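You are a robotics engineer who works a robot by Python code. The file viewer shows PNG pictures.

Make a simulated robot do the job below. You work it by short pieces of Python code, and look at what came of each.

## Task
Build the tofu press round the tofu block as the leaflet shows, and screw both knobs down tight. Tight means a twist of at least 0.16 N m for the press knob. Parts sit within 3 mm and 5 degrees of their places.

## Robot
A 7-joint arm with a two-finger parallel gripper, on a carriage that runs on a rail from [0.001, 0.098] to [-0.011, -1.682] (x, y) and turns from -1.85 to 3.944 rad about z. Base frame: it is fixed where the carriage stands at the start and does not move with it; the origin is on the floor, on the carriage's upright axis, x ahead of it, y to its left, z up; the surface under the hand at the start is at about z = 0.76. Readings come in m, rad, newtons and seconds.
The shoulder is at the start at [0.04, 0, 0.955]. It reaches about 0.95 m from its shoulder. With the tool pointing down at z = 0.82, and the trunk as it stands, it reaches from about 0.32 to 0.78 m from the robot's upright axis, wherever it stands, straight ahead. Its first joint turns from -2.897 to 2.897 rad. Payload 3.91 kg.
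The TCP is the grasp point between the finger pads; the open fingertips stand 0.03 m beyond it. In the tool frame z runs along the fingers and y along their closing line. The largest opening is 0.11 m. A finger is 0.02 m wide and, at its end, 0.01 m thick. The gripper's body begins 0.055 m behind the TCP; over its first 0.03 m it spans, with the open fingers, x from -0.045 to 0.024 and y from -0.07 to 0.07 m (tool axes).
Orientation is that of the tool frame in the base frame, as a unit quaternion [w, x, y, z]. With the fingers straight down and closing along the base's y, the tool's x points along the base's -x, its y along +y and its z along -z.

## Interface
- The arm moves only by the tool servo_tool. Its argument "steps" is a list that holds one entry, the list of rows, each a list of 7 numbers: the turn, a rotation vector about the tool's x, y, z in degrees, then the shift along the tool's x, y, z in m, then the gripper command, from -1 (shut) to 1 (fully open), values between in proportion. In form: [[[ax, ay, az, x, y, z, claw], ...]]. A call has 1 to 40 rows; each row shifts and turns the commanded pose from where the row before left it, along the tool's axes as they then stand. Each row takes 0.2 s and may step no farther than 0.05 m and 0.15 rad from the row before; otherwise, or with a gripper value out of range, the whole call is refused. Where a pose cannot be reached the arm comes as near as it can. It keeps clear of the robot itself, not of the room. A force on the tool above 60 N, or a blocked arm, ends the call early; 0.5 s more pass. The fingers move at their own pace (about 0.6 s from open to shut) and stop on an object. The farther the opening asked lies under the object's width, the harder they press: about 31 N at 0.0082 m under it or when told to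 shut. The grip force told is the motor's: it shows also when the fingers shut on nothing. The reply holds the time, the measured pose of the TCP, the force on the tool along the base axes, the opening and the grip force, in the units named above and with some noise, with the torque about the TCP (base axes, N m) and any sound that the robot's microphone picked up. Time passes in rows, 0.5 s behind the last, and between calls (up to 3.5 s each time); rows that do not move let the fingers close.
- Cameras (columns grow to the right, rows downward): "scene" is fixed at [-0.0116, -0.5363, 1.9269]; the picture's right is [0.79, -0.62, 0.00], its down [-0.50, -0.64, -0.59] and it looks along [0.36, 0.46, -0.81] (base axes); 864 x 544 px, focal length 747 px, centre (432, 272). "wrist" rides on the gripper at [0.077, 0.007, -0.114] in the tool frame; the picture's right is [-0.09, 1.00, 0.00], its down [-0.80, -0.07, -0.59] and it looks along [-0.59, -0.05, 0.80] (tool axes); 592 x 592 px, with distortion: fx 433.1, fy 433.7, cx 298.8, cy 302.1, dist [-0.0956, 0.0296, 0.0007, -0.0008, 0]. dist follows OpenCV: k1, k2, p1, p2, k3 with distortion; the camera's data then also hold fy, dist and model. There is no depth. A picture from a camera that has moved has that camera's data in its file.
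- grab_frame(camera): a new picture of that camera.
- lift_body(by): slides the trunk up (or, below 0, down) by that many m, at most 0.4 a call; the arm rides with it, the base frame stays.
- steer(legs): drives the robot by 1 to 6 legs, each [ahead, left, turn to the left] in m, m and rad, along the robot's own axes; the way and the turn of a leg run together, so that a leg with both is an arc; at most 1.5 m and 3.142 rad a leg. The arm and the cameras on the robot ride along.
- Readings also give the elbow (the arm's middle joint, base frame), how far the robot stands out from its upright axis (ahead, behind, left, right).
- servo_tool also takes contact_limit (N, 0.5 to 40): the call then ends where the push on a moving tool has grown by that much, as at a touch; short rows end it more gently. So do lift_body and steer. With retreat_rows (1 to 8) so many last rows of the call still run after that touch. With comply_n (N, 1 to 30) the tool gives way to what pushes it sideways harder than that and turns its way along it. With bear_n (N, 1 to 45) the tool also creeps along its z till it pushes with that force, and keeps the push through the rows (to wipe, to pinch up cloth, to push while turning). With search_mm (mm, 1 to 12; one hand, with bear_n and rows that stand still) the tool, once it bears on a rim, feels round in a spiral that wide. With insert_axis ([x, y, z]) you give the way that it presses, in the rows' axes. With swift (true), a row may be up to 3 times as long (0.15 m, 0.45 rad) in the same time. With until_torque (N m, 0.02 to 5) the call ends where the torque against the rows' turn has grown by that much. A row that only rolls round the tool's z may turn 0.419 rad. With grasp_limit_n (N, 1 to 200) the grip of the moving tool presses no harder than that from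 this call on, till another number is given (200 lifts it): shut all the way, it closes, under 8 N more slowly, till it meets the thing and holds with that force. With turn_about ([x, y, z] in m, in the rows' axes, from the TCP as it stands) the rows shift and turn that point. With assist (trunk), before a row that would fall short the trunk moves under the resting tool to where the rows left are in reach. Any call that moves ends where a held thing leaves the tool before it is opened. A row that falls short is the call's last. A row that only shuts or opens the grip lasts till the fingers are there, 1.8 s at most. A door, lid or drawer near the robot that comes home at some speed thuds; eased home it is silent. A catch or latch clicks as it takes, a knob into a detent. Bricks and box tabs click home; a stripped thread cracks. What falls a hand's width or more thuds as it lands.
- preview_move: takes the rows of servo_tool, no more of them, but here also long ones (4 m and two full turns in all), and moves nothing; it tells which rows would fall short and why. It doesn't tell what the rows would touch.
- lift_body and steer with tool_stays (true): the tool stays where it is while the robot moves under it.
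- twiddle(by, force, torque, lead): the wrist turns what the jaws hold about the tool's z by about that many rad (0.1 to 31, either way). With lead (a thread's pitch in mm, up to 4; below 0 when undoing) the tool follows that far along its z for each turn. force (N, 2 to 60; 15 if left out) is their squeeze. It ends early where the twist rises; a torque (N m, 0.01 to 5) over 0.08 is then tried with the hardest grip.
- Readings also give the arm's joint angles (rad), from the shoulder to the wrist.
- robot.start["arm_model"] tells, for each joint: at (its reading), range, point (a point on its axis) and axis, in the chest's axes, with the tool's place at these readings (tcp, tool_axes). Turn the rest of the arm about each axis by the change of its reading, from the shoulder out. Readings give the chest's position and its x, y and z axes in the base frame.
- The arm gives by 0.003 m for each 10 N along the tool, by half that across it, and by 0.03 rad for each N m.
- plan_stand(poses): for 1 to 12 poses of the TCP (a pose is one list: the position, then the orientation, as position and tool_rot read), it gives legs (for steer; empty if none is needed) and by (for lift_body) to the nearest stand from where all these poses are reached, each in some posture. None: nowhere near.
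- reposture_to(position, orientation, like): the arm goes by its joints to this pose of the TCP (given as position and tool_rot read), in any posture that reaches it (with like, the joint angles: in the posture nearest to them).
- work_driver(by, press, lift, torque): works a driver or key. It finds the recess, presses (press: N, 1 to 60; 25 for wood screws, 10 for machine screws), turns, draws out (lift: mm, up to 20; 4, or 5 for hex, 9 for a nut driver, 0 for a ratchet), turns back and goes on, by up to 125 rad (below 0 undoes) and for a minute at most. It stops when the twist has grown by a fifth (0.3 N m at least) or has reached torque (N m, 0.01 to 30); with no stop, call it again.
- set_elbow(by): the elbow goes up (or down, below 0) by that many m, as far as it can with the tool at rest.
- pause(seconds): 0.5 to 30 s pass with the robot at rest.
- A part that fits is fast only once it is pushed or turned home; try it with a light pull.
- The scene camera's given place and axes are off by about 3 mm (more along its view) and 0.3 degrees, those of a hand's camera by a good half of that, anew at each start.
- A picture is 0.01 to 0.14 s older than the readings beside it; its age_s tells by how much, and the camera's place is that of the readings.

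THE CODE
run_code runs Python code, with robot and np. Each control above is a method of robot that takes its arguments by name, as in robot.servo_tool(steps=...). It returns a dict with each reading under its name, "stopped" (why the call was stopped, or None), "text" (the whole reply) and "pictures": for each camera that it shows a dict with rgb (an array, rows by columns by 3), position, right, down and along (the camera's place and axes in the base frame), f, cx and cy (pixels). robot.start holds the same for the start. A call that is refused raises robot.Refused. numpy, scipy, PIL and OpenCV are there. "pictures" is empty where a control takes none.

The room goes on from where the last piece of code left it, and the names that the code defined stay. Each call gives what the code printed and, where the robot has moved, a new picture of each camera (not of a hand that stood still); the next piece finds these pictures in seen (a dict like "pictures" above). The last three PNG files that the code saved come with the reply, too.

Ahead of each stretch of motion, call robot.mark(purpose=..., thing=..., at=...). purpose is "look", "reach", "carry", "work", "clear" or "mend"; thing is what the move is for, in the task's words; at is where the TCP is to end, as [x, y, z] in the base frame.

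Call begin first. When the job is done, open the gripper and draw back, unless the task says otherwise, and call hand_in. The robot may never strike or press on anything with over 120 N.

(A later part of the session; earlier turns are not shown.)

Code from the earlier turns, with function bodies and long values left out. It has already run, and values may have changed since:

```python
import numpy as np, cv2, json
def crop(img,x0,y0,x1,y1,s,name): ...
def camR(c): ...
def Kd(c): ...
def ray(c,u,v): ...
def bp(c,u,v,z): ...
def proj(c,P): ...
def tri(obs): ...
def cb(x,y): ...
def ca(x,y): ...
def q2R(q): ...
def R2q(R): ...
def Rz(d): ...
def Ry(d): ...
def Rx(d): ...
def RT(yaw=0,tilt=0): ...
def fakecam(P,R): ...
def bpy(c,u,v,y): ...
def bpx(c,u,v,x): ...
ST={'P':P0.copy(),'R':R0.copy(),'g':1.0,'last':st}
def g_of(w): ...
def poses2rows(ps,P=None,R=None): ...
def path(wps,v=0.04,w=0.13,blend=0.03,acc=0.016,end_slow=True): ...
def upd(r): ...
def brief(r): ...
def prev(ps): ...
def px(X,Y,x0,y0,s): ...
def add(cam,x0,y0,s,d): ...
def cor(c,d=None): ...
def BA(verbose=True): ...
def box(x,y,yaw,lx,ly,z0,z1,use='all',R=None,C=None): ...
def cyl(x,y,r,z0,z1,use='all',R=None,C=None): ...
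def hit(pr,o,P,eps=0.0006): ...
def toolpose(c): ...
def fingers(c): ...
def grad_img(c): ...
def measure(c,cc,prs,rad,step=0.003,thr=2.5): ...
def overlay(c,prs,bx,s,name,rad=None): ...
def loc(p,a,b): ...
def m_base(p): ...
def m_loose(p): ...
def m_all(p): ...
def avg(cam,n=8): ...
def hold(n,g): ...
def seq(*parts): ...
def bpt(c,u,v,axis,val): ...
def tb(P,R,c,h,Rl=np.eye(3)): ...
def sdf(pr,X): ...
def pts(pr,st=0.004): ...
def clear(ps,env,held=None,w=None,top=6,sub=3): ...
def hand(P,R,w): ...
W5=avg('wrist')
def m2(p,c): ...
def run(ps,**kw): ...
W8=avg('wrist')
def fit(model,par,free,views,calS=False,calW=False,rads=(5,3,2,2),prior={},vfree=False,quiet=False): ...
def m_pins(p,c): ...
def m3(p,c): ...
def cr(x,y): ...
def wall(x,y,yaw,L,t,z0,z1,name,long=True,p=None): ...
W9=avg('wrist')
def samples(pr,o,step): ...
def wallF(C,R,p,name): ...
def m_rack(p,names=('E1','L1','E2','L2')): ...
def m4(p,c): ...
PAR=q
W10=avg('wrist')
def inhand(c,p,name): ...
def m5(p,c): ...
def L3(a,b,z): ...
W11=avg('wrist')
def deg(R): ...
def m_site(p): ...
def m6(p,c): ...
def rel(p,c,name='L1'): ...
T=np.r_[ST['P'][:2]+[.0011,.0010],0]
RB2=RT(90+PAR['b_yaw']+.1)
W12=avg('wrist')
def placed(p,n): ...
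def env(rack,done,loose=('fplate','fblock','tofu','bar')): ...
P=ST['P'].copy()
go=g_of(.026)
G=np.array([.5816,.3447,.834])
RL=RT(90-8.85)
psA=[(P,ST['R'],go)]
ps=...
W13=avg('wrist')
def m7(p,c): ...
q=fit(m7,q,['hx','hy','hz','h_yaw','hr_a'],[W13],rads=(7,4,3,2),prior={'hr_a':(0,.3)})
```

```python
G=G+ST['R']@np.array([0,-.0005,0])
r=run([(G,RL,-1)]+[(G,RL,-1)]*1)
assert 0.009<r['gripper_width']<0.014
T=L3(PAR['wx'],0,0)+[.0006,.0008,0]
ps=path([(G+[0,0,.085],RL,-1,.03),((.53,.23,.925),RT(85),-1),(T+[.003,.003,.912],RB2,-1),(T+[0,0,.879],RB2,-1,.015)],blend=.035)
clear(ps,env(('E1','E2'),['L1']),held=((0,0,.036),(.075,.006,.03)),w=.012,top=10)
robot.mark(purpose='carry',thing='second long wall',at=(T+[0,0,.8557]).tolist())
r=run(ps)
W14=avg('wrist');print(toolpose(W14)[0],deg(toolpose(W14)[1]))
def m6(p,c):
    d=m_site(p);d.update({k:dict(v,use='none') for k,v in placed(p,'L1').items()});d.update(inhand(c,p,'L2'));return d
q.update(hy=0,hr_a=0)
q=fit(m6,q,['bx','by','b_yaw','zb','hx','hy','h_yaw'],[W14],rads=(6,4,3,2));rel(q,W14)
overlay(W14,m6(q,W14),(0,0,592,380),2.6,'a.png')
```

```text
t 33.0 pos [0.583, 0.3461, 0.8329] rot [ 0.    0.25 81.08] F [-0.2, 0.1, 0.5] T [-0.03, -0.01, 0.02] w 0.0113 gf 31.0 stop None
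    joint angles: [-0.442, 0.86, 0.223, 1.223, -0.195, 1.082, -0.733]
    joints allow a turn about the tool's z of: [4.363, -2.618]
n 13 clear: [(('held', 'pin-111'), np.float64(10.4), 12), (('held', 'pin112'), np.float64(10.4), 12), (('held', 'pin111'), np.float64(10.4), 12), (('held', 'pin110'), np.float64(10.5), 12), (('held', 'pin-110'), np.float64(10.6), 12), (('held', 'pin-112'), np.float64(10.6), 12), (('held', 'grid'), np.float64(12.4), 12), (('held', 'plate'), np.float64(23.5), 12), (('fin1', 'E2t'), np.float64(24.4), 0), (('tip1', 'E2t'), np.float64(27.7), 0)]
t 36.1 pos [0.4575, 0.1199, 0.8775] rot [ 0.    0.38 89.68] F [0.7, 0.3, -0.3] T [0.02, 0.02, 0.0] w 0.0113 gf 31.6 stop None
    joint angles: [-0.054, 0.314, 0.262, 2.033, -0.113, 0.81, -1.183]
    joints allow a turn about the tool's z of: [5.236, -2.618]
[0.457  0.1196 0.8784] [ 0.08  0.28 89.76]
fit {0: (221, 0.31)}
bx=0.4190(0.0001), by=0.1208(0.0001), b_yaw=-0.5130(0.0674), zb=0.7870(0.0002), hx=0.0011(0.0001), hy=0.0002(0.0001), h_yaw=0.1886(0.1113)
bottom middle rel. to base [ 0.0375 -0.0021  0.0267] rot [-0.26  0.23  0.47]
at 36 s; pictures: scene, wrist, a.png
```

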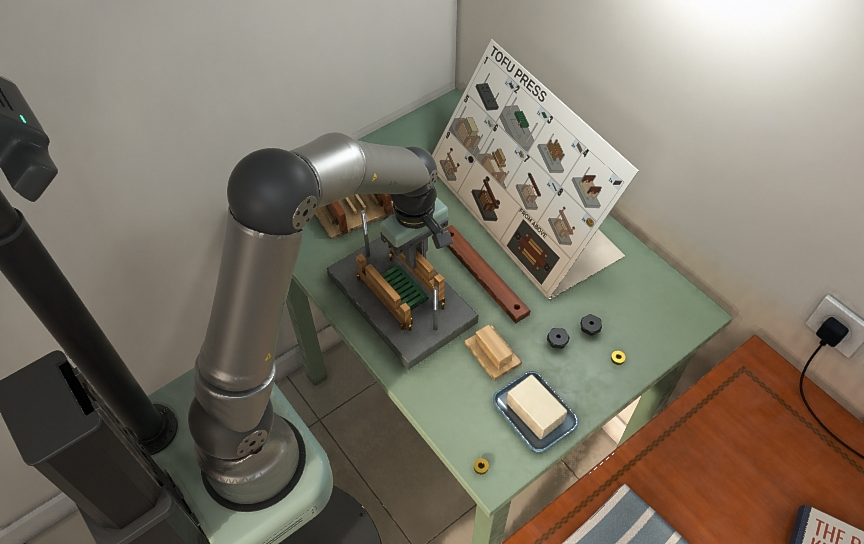

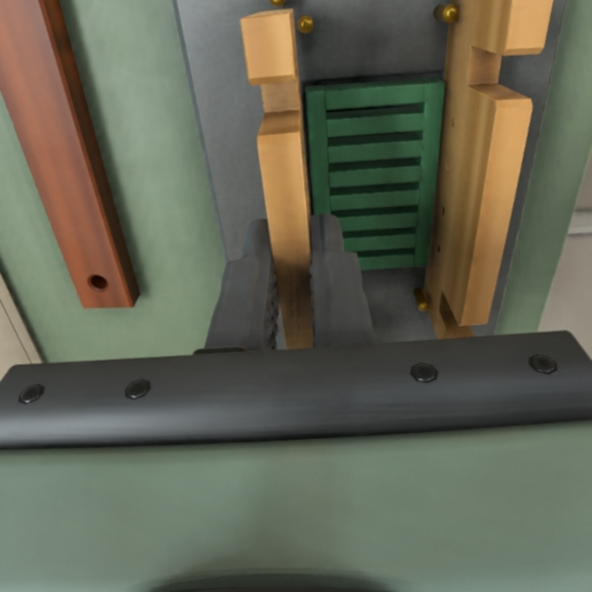

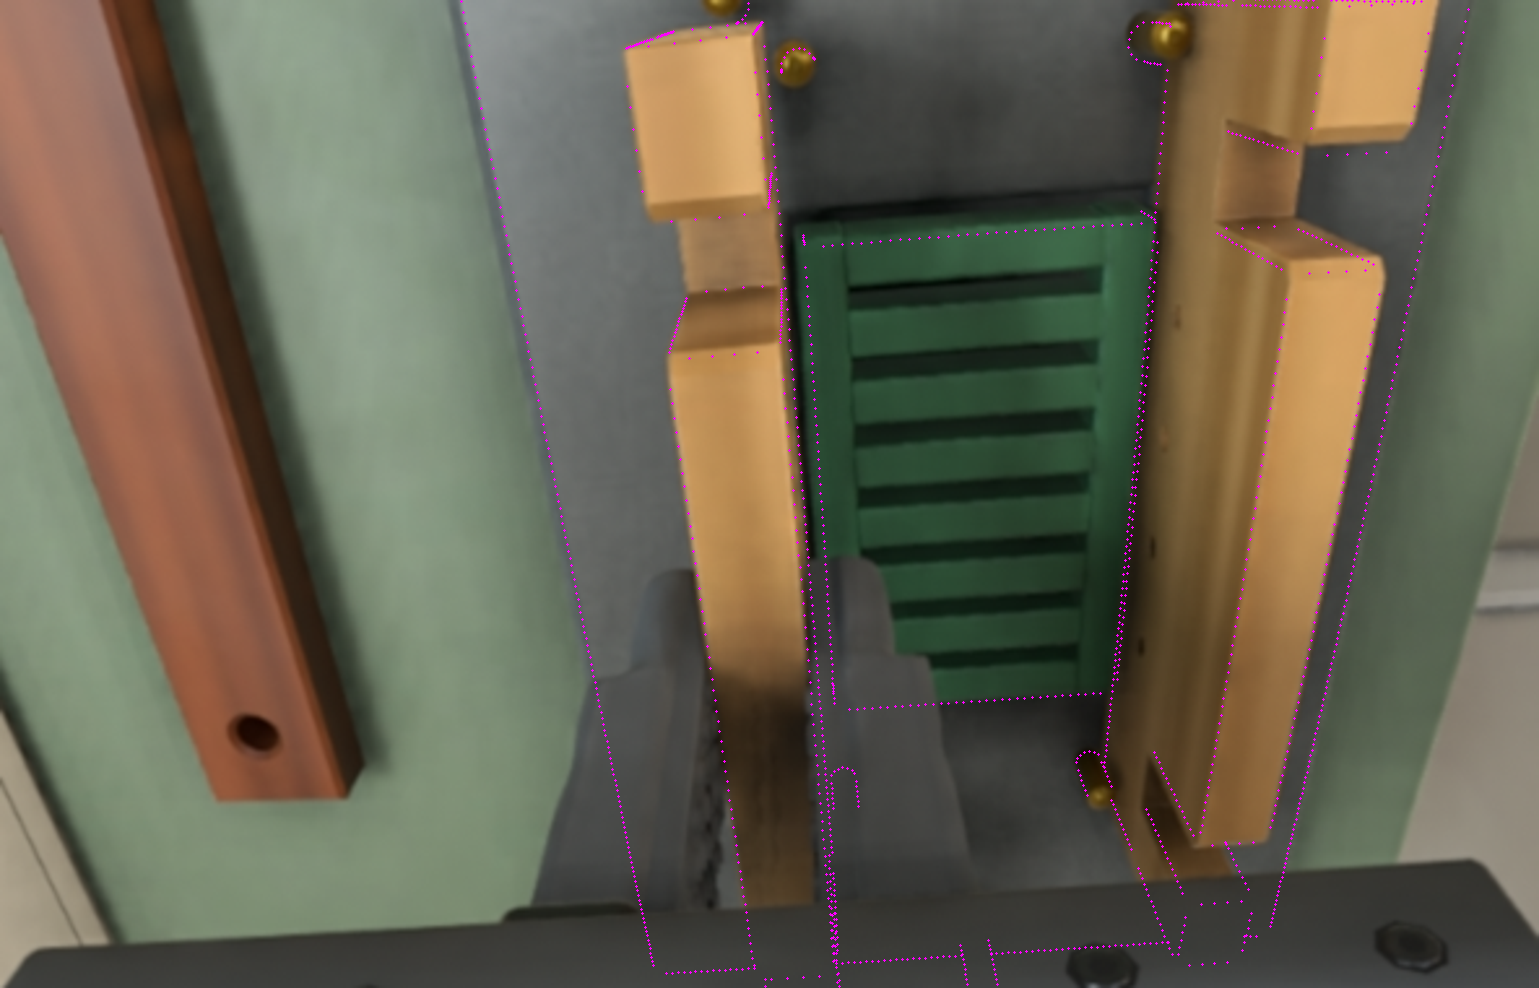

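```python
def m_site(p):
    d=m_base(p);d['plate']=box(p['bx'],p['by'],p['b_yaw'],p['blx'],p['bly'],p['zb']-.027,p['zb']-.0012,'none');del d['pocket']
    for k in list(d):
        if k[:3]=='pin':
            e=dict(d[k]);e['use']='ends';e['ghost']=1;d['e'+k]=e
            e=dict(d[k]);e['use']='top';e['ghost']=1;d['t'+k]=e
    d['grid']=box(*loc(p,p['gdx'],p['gdy']),p['b_yaw']+p['gd_yaw'],.057,.0882,p['zb']-.002,p['zb']+p['gtop'],'top')
    return d
def m8(p,c):
    d=m_site(p)
    if c['w']<.02: d.update({k:dict(v,use='none') for k,v in inhand(c,p,'L1').items()})
    else: 
        P,R=toolpose(c); d['grid']=tb(P,R,(0,0,.03),(.044,.0285,.0065));d['grid']['use']='none'
    return d
PAR.update(gd_yaw=0,zb=.7885,pinh=.0135)
q0=fit(m8,PAR,['bx','by','b_yaw','zb','pinh','pinr','gdx','gdy','gd_yaw','gtop','wx','pdx','py1','py2'],[W8,W11,W12,W5],rads=(4,3,2),vfree=True,prior={'wx':(.0371,.0001),'py1':(.0691,.0002)})
for k in['pinh','pinr','gdx','gdy','gd_yaw','gtop','pdx','py1','py2','wx']: PAR[k]=q0[k];q[k]=q0[k]
def m6(p,c):
    d=m_site(p);d.update(placed(p,'L1'));d.update(inhand(c,p,'L2'));return d
q.update(bx=.420,by=.119,zb=.7882,b_yaw=-.4,L1dx=0,L1dy=0,dzw=.001)
q=fit(m6,q,['bx','by','b_yaw','zb','hx','hy','h_yaw','L1dx','L1dy','dzw'],[W14],rads=(4,3,2),prior={'zb':(.7883,.0007)});rel(q,W14)
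overlay(W14,m6(q,W14),(200,0,592,380),3,'a.png')
```

```text
fit {0: (105, 0.18), 1: (168, 0.17), 2: (158, 0.14), 3: (107, 0.14)}
bx=0.4202(0.0003), by=0.1185(0.0003), b_yaw=-0.4362(0.0368), zb=0.7887(0.0005), pinh=0.0142(0.0002), pinr=0.0028(0.0000), gdx=0.0004(0.0004), gdy=0.0003(0.0002), gd_yaw=-0.2313(0.1290), gtop=0.0096(0.0010), wx=0.0371(0.0001), pdx=0.0097(0.0000), py1=0.0690(0.0001), py2=0.0788(0.0002)
[[ 0.2 -0.1 -0.5  0.1  0.  -0.2]
 [ 0.1  0.   0.4 -0.  -0.   0.1]
 [-0.7 -0.1 -0.2  0.   0.1  0. ]
 [ 0.4  0.1  0.2  0.1 -0.1  0.1]]
fit {0: (375, 0.35)}
bx=0.4194(0.0001), by=0.1192(0.0001), b_yaw=-0.6638(0.0543), zb=0.7888(0.0003), hx=0.0011(0.0001), hy=0.0002(0.0001), h_yaw=0.1886(0.1113), L1dx=0.0010(0.0002), L1dy=-0.0004(0.0001), dzw=0.0016(0.0005)
bottom middle rel. to base [ 0.0371 -0.0005  0.0249] rot [-0.26  0.23  0.62]
at 36 s; pictures: a.png
```

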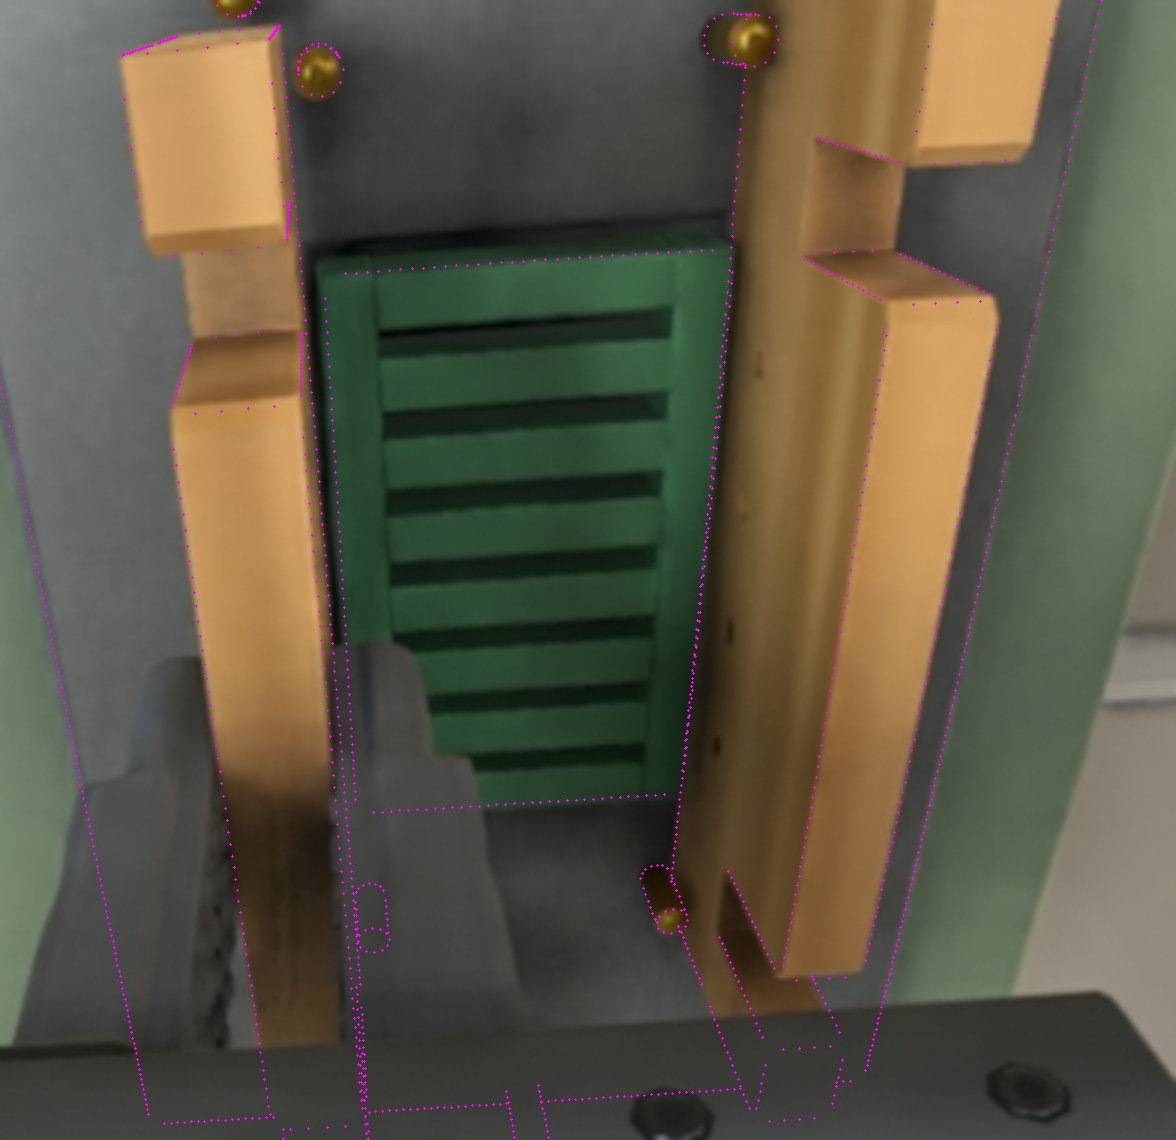

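```python
T=np.r_[ST['P'][:2]+[.0002,.0003],0];RB3=RT(90+PAR['b_yaw']-.2)
ps=path([(T+[0,0,.875],RB3,-1,.004),(T+[0,0,.849],RB3,-1,.004)],blend=.002,end_slow=False)
r=run(ps,contact_limit=7)
print(ST['P'])
W15=avg('wrist');q=fit(m6,q,['bx','by','b_yaw','zb','hx','hy','h_yaw','L1dx','L1dy','dzw'],[W15],rads=(5,4,3,2),prior={'zb':(.7883,.0007)});rel(q,W15)
overlay(W15,m6(q,W15),(200,0,592,380),3,'a.png')
```

```text
t 38.3 pos [0.4588, 0.1199, 0.8532] rot [-0.13  0.13 89.27] F [0.0, 0.1, -0.2] T [-0.05, 0.0, -0.03] w 0.0113 gf 30.8 stop stopped in row 8: the force on the tool changed by as much as was asked; the commanded pose now lies on the row's line, as far along as the tool got
    joint angles: [-0.065, 0.356, 0.253, 2.054, -0.133, 0.749, -1.159]
    joints allow a turn about the tool's z of: [5.236, -2.618]
    stopped in row 8: the force on the tool changed by as much as was asked; the commanded pose now lies on the row's line, as far along as the tool got
[0.4577 0.1196 0.8532]
fit {0: (339, 0.45)}
bx=0.4202(0.0001), by=0.1186(0.0001), b_yaw=-0.4907(0.0570), zb=0.7900(0.0003), hx=0.0010(0.0001), hy=0.0000(0.0001), h_yaw=-0.0249(0.1166), L1dx=-0.0004(0.0003), L1dy=0.0002(0.0001), dzw=-0.0013(0.0006)
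bottom middle rel. to base [ 0.037  -0.0005 -0.0001] rot [-0.3   0.1  -0.25]
at 38 s; pictures: scene, wrist, a.png
```

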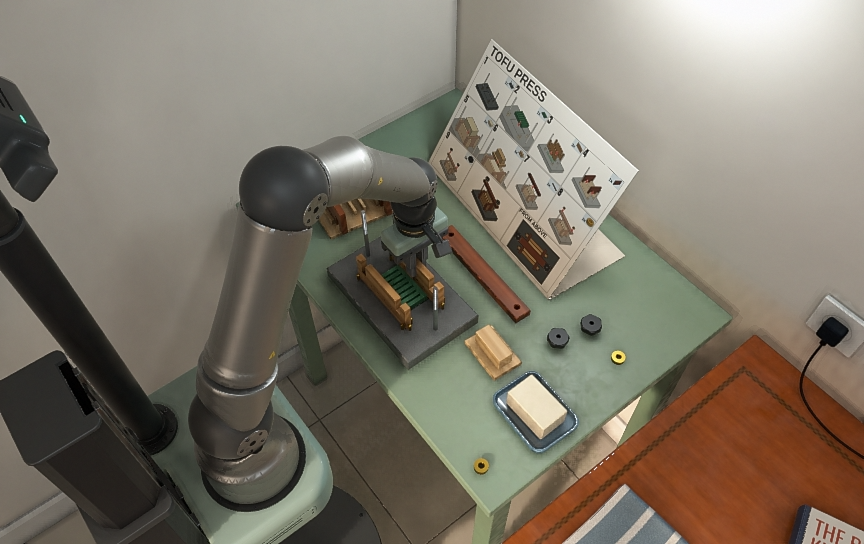

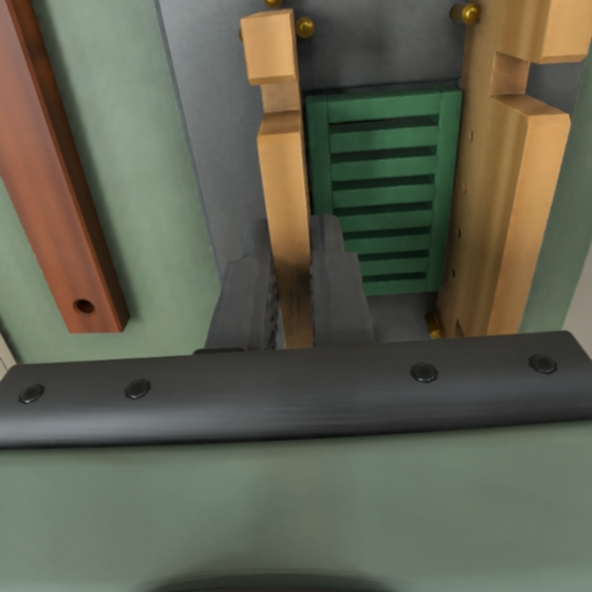

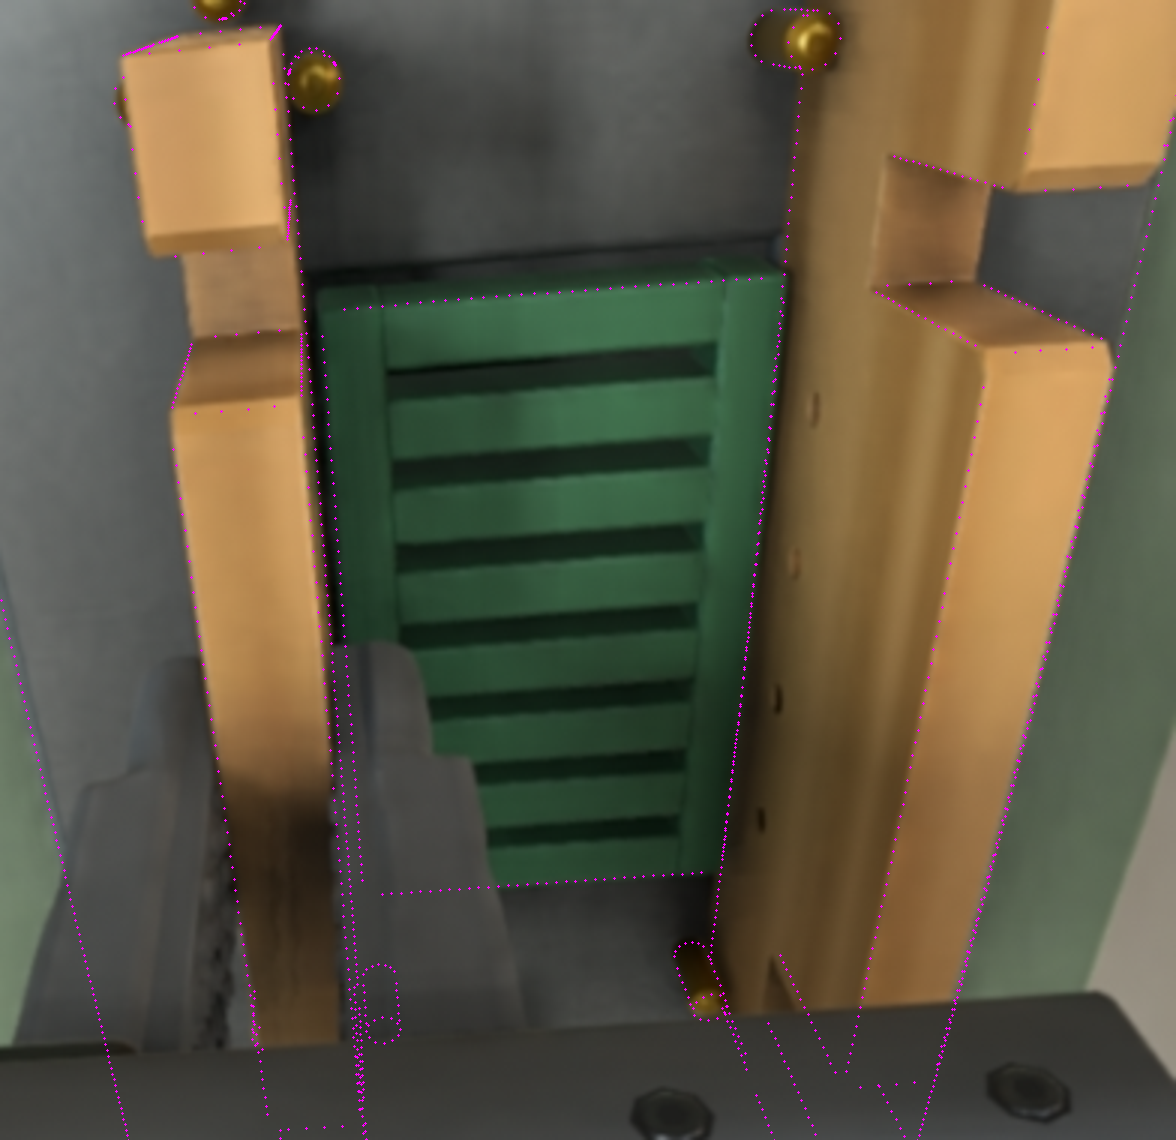

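```python
crop(W13['rgb'],380,40,510,200,7,'a.png');crop(W10['rgb'],60,60,200,200,7,'b.png')
for c in (W13,):
    for X,Y in [(150,923),(760,905),(1400,862),(15,950),(1475,860)]: print('body edge',bpt(c,*px(X,Y,0,0,2.6),2,-.055))
def m9(p,c):
    d=m_rack(p,('E1','E2'))
    for k in d:
        if k[2:] in('e1',): d[k]['use']='none'
        if k[2:]=='m': d[k]['filt']=lambda U,T:(U[:,2]<1)&(U[:,1]<.5)
    ex=m_rack(p,('L1','L2')) if c['w']>.04 else inhand(c,p,'L1')
    d.update({k:dict(v,use='none') for k,v in ex.items()});return d
q2=dict(PAR);q2.update(E1_a=0,E2_a=0,E1_yaw=-8.9,E2_yaw=-8.9)
q2=fit(m9,q2,['E1x','E1y','E2x','E2y','ein','eout','EH','zr0','wt'],[W9,W10,W13],rads=(4,3,2),vfree=True,prior={'wt':(.012,.0001)})
print('end to slot middle',q2['EL']/2-(q2['ein']+q2['eout'])/2)
overlay(fit.views[2],m9(q2,fit.views[2]),(380,40,510,200),7,'c.png')
```

```text
body edge [ 0.0267 -0.042  -0.055 ]
body edge [ 0.025   0.0028 -0.055 ]
body edge [ 0.025   0.0477 -0.055 ]
body edge [ 0.0247 -0.0541 -0.055 ]
body edge [ 0.0247  0.0532 -0.055 ]
fit {0: (199, 0.22), 1: (208, 0.21), 2: (102, 0.28)}
E1x=0.4324(0.0005), E1y=0.3693(0.0004), E2x=0.5330(0.0004), E2y=0.3537(0.0004), ein=0.0313(0.0002), eout=0.0442(0.0001), EH=0.0566(0.0005), zr0=0.7691(0.0012), wt=0.0119(0.0001)
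[[-0.6 -0.   0.1  0.2  0.5  0.6]
 [ 0.1  0.2 -0.4  0.5 -0.  -0.2]
 [ 0.4 -0.2  0.3  0.1 -0.   0.3]]
end to slot middle 0.02084805573097994
at 38 s; pictures: a.png, b.png, c.png
```

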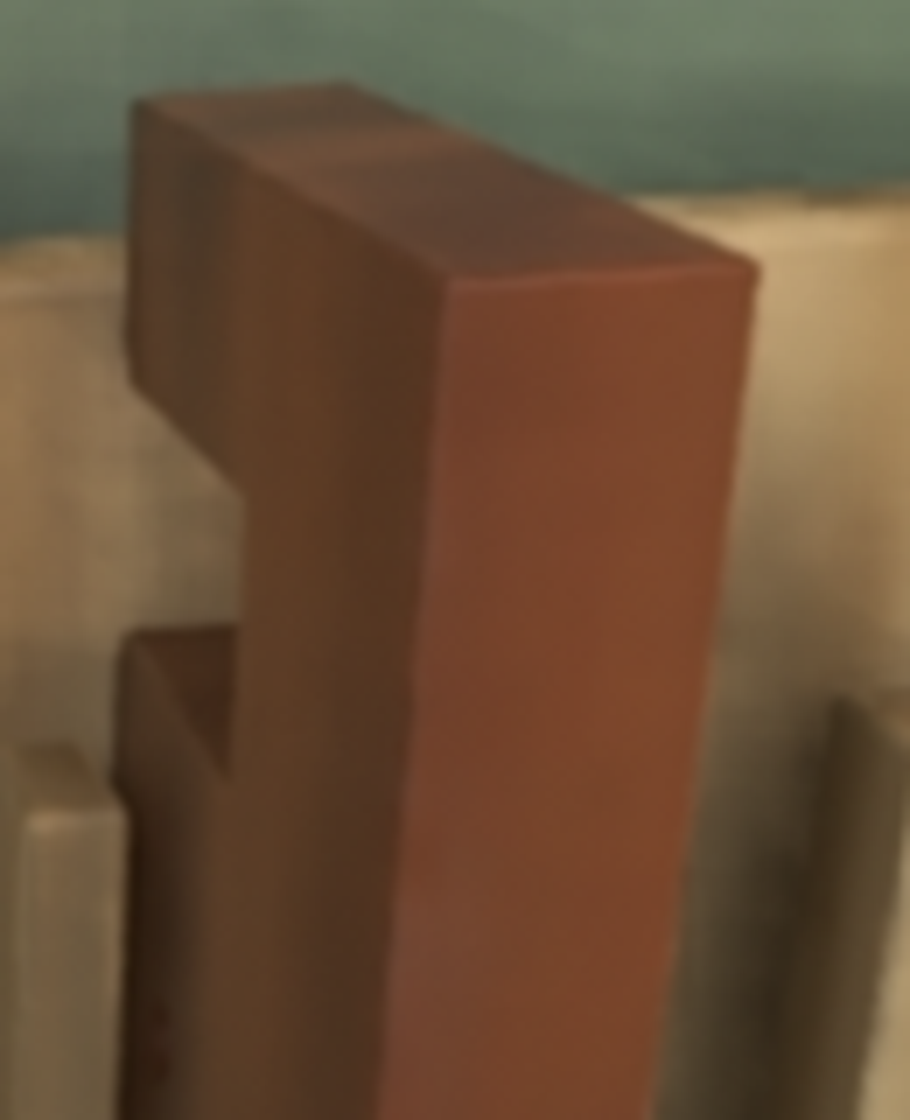

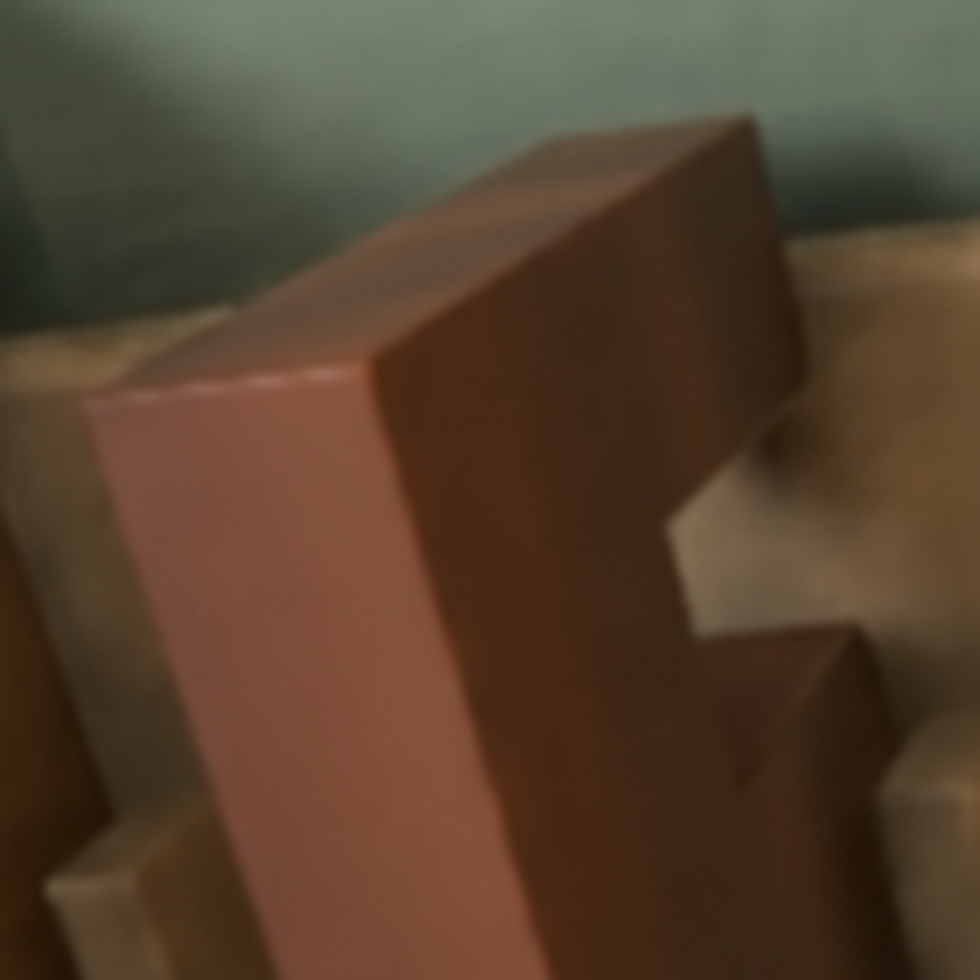

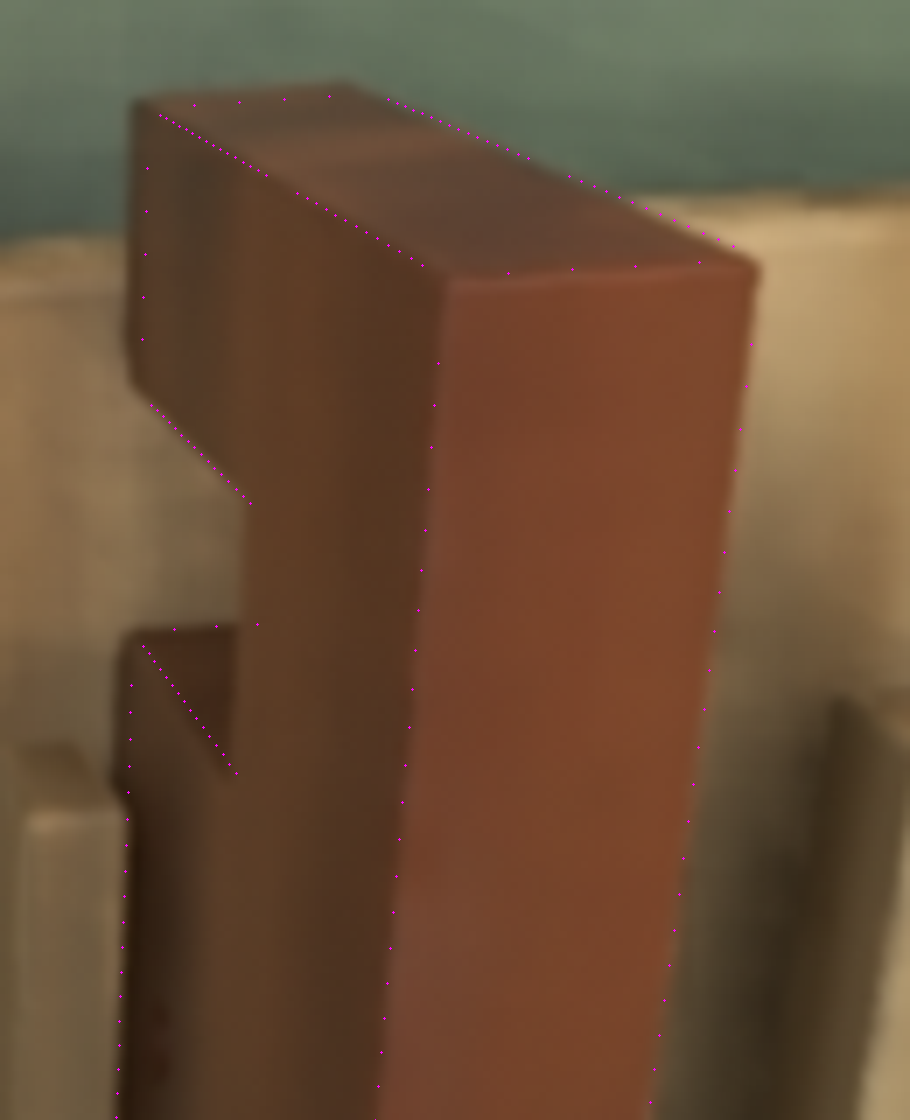

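```python
PAR.update(EL=.115,ein=.0305,eout=.0437,EH=.0593,ed=.0305,E2x=.5326,E2y=.3524,E1x=.4328,E1y=.368,E1_a=0,E2_a=0,zr0=.7685,bx=.4201,by=.1186,b_yaw=-.43,zb=.7888,dzw=.0005,L1dx=0,L1dy=0,L2dx=0,L2dy=0)
P=ST['P'].copy();go=g_of(.026)
G=np.array([.5325,.3528,.8465])
ps=seq(lambda:[(P,ST['R'],go)],lambda:path([(P+[0,0,.055],None,go,.03),((.49,.20,.92),RT(86),g_of(.034)),(G+[-.003,-.015,.055],RL,g_of(.034)),(G+[0,0,.025],RL,g_of(.032)),(G,RL,g_of(.028),.02)],blend=.03))
clear(ps,env(('E1','E2'),['L1','L2']),top=10)
robot.mark(purpose='clear',thing='second long wall',at=P.tolist())
r=run(ps[:1])
robot.mark(purpose='reach',thing='first end wall',at=G.tolist())
r=run(ps[1:])
W16=avg('wrist');print(toolpose(W16)[0],deg(toolpose(W16)[1]))
q=dict(PAR);q.update(hx=0,hy=0,hz=.019,h_yaw=0,hr_a=0,hp_a=0)
q=fit(lambda p,c:inhand(c,p,'E2'),q,['hx','hy','hz','h_yaw','hr_a'],[W16],rads=(7,4,3,2),prior={'hr_a':(0,.3),'hz':(.019,.0015)})
overlay(W16,inhand(W16,q,'E2'),(150,0,450,380),3,'a.png')
```

```text
n 13 clear: [(('tip1', 'L2m'), np.float64(-2.2), 0), (('tip-1', 'L2m'), np.float64(-1.1), 0), (('fin-1', 'L2m'), np.float64(1.6), 0), (('fin1', 'L2m'), np.float64(1.6), 0), (('tip-1', 'L2b'), np.float64(5.6), 0), (('tip1', 'L2b'), np.float64(5.6), 0), (('tip-1', 'E2t'), np.float64(7.9), 12), (('tip1', 'E2t'), np.float64(8.2), 12), (('fin-1', 'E2t'), np.float64(17.6), 12), (('fin1', 'E2t'), np.float64(17.7), 12)]
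t 38.8 pos [0.4587, 0.1199, 0.8532] rot [-0.13  0.13 89.27] F [0.7, 0.5, 0.1] T [-0.01, -0.01, -0.01] w 0.0263 gf 0.0 stop None
    mean force: [0.2, 0.1, 0.02]
    joint angles: [-0.065, 0.356, 0.253, 2.054, -0.133, 0.749, -1.159]
    joints allow a turn about the tool's z of: [5.236, -2.618]
t 41.6 pos [0.5333, 0.3533, 0.8471] rot [ 0.    0.   80.92] F [-0.5, -1.0, 0.4] T [0.0, 0.0, 0.03] w 0.0275 gf 0.0 stop None
    joint angles: [-0.454, 0.747, 0.265, 1.403, -0.211, 1.019, -0.651]
    joints allow a turn about the tool's z of: [4.363, -2.793]
[0.5329 0.3523 0.8483] [ 0.06  0.01 80.99]
fit {0: (156, 0.29)}
hx=0.0006(0.0001), hy=0.0003(0.0001), hz=0.0194(0.0008), h_yaw=0.0752(0.0676), hr_a=-0.3465(0.0982)
at 42 s; pictures: scene, wrist, a.png
```

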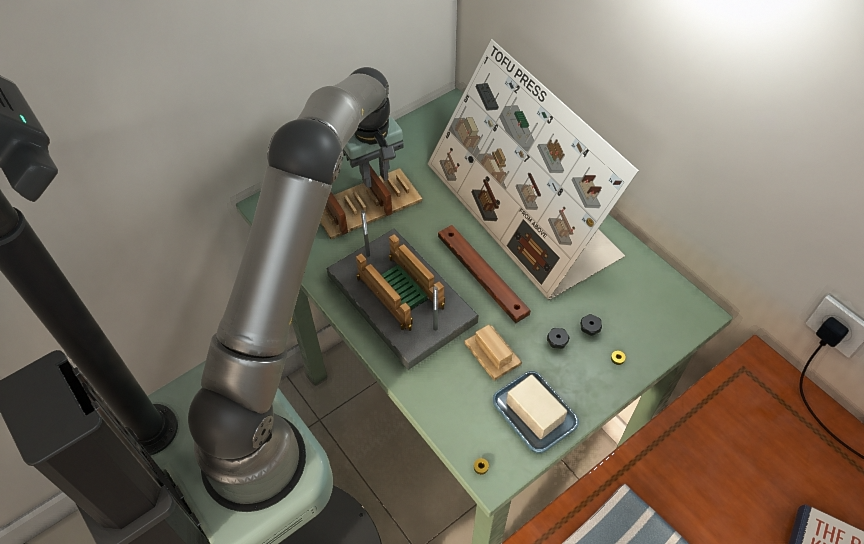

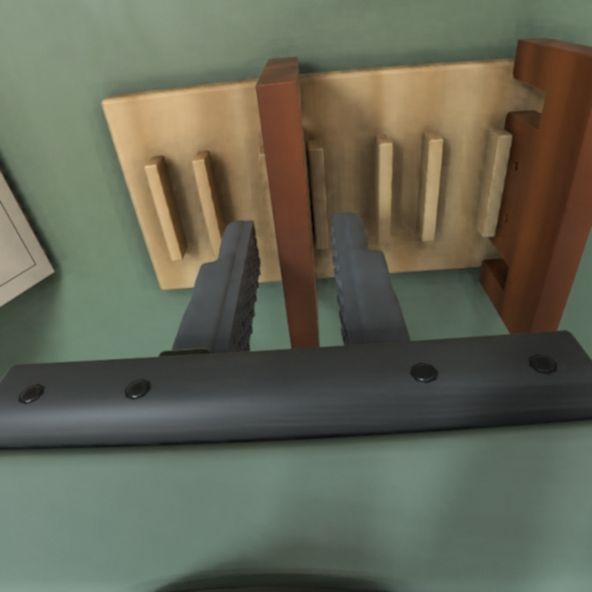

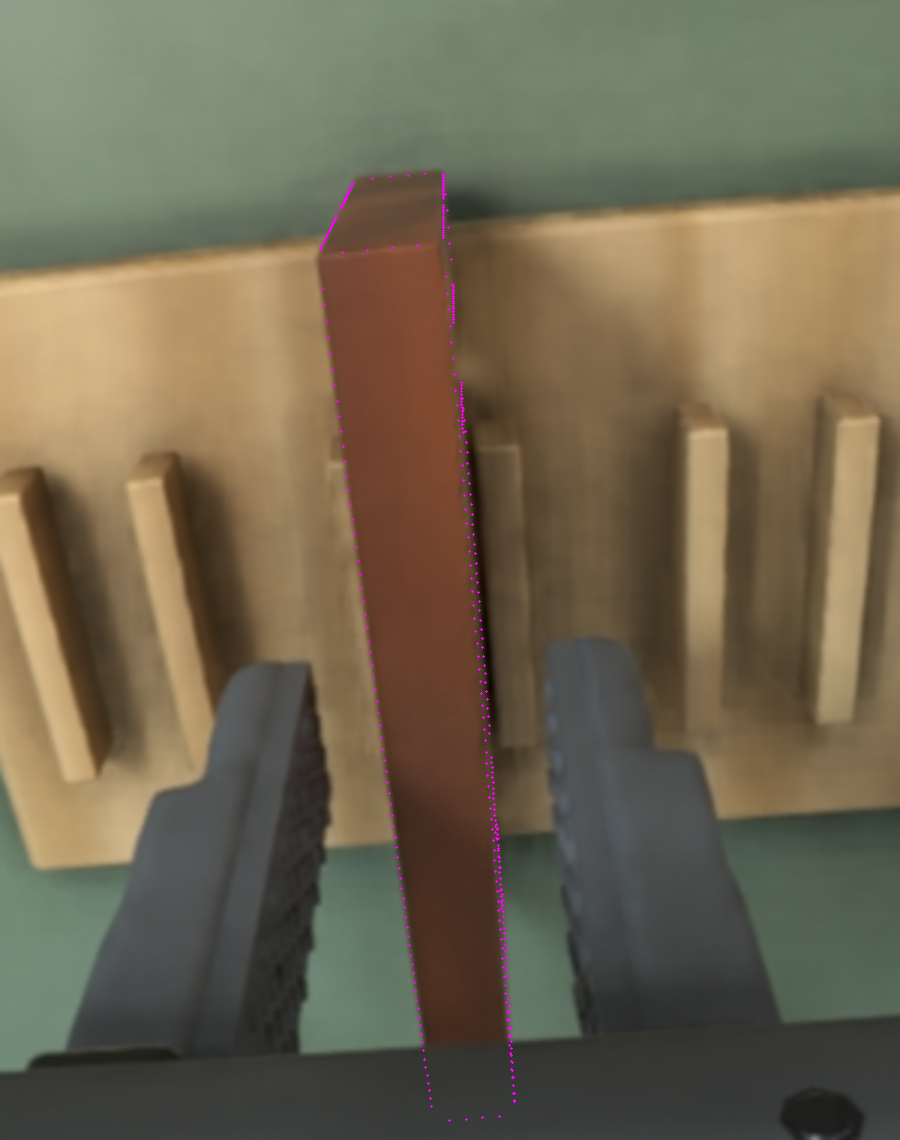

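```python
r=run([(G,RL,-1)])
assert 0.009<r['gripper_width']<0.014
RE=RT(PAR['b_yaw']);ny=(PAR['nin']+PAR['nout'])/2
T=L3(.0006,-ny,0)+[.0005,.0005,0]
ps=path([(G+[0,0,.075],RL,-1,.03),((.515,.24,.955),RT(52),-1),((.46,.10,.96),RT(10),-1),(T+[0,0,.95],RE,-1),(T+[0,0,.934],RE,-1,.015)],blend=.035)
clear(ps,env(('E1',),['L1','L2']),held=((0,0,.049),(.058,.006,.03)),w=.012,top=10)
clear([(T+[0,0,.8687],RE,g_of(.026))],env(('E1',),['L1','L2']),sub=1)
robot.mark(purpose='carry',thing='first end wall',at=(T+[0,0,.8687]).tolist())
r=run(ps)
W17=avg('wrist');print(toolpose(W17)[0],deg(toolpose(W17)[1]))
def m10(p,c):
    d=m_site(p);d.update(placed(p,'L1'));d.update(placed(p,'L2'));d.update(inhand(c,p,'E2'));return d
q.update(hy=0,hr_a=0,L1d_yaw=0,L2d_yaw=0)
overlay(W17,m10(q,W17),(0,0,592,380),2.6,'a.png')
```

```text
t 42.2 pos [0.5333, 0.3531, 0.8472] rot [ 0.    0.   80.92] F [-0.4, -0.2, 0.5] T [0.04, 0.0, 0.02] w 0.011 gf 30.9 stop None
    mean force: [0.1, 0.16, 0.2]
    joint angles: [-0.454, 0.745, 0.265, 1.403, -0.211, 1.019, -0.651]
    joints allow a turn about the tool's z of: [4.363, -2.793]
n 17 clear: [(('held', 'L2m'), np.float64(6.4), 16), (('held', 'L1m'), np.float64(6.4), 16), (('held', 'L2e-1'), np.float64(6.5), 16), (('held', 'L1e-1'), np.float64(6.5), 16), (('held', 'L2e1'), np.float64(27.5), 7), (('fin-1', 'rod-1'), np.float64(31.7), 16), (('tip-1', 'rod-1'), np.float64(33.2), 16), (('held', 'L2b'), np.float64(37.4), 16), (('held', 'L1b'), np.float64(37.4), 16), (('held', 'rod-1'), np.float64(43.2), 16)]
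n 1 clear: [(('body', 'rod-1'), np.float64(7.2), 0), (('tip1', 'L2m'), np.float64(19.5), 0), (('tip-1', 'L2e-1'), np.float64(19.5), 0), (('fin-1', 'rod-1'), np.float64(21.2), 0), (('tip-1', 'L1e-1'), np.float64(21.7), 0), (('tip1', 'L1m'), np.float64(21.7), 0)]
t 46.1 pos [0.4226, 0.0672, 0.9351] rot [-0.34  0.23 -0.46] F [-0.3, -0.4, -0.6] T [0.0, 0.0, 0.0] w 0.011 gf 30.9 stop None
    joint angles: [-0.209, 0.11, -0.035, 2.114, 0.0, 0.922, 0.185]
    joints allow a turn about the tool's z of: [2.793, -3.142]
[0.4211 0.0673 0.9347] [-0.23  0.15 -0.58]
at 46 s; pictures: scene, wrist, a.png
```

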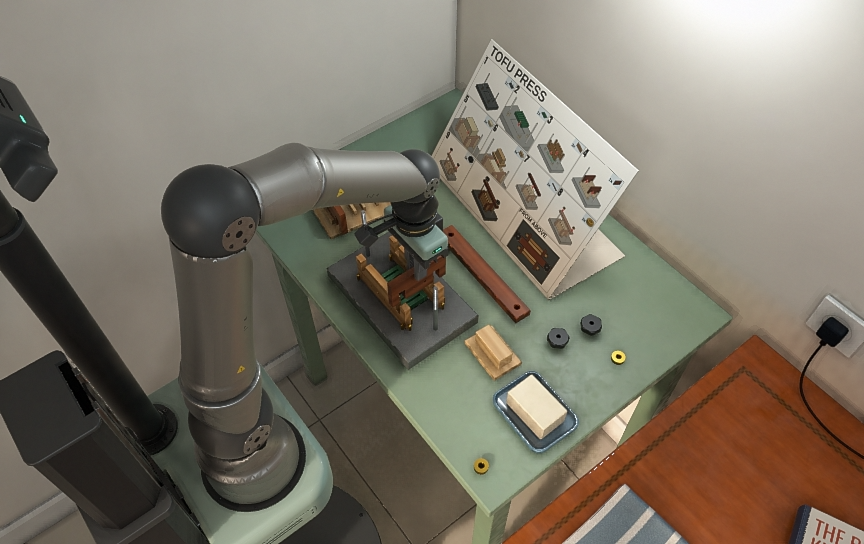

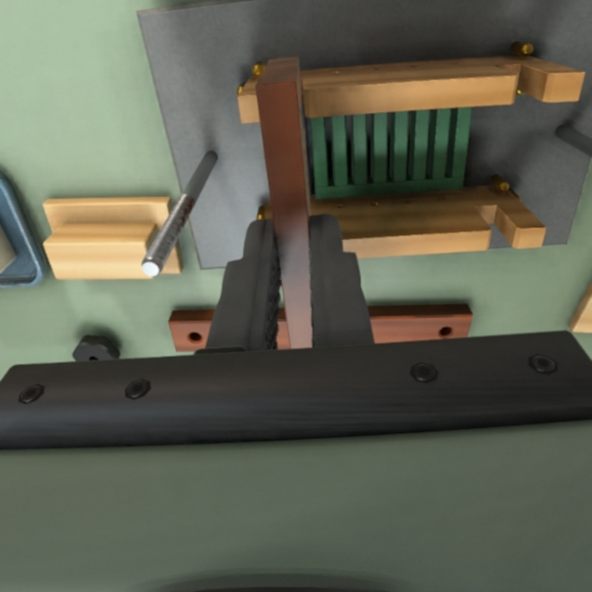

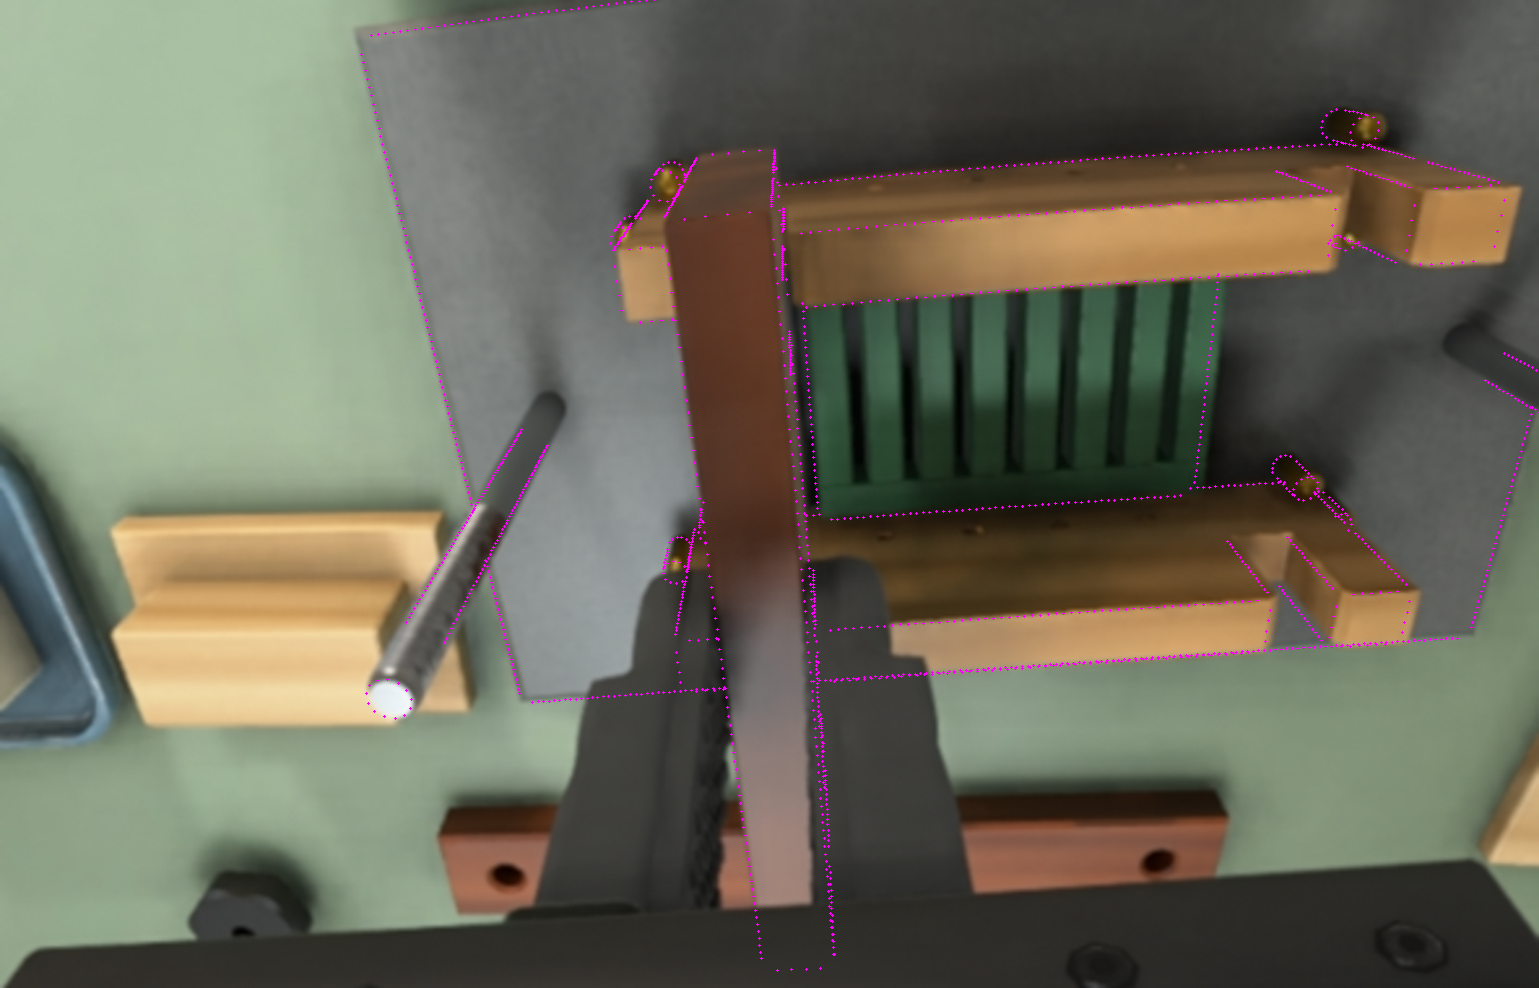

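```python
q=fit(m10,q,['bx','by','b_yaw','zb','hx','hy','h_yaw','hr_a','L1dx','L1dy','L2dx','L2dy','L1d_yaw','L2d_yaw','dzw','LL','nin','nout','rodh'],[W17],rads=(4,3,2),prior={'zb':(.7888,.001),'hr_a':(0,.15),'hy':(0,.0002),'L1d_yaw':(0,.3),'L2d_yaw':(0,.3),'dzw':(.0005,.0007)});o=rel(q,W17,'E2')
ny=(q['nin']+q['nout'])/2
print('target',(q['L1dx']+q['L2dx'])/2,-ny+(q['L1dy']+q['L2dy'])/2,'yaw',np.degrees((q['L2dy']-q['L1dy'])/.074))
overlay(W17,m10(q,W17),(200,30,592,280),4,'a.png')
```

```text
fit {0: (559, 0.27)}
bx=0.4195(0.0001), by=0.1198(0.0001), b_yaw=-0.4836(0.0600), zb=0.7890(0.0002), hx=0.0008(0.0001), hy=0.0001(0.0001), h_yaw=0.0105(0.1269), hr_a=0.2060(0.0899), L1dx=0.0005(0.0001), L1dy=0.0000(0.0002), L2dx=-0.0003(0.0003), L2dy=-0.0007(0.0002), L1d_yaw=-0.2002(0.0827), L2d_yaw=-0.2588(0.1475), dzw=0.0012(0.0006), LL=0.1491(0.0005), nin=0.0460(0.0002), nout=0.0600(0.0002), rodh=0.1292(0.0004)
bottom middle rel. to base [ 0.0011 -0.0525  0.0671] rot [ -0.14   0.09 -90.09]
target 7.047955683936577e-05 -0.0533419089406435 yaw -0.5370494857674514
at 46 s; pictures: a.png
```

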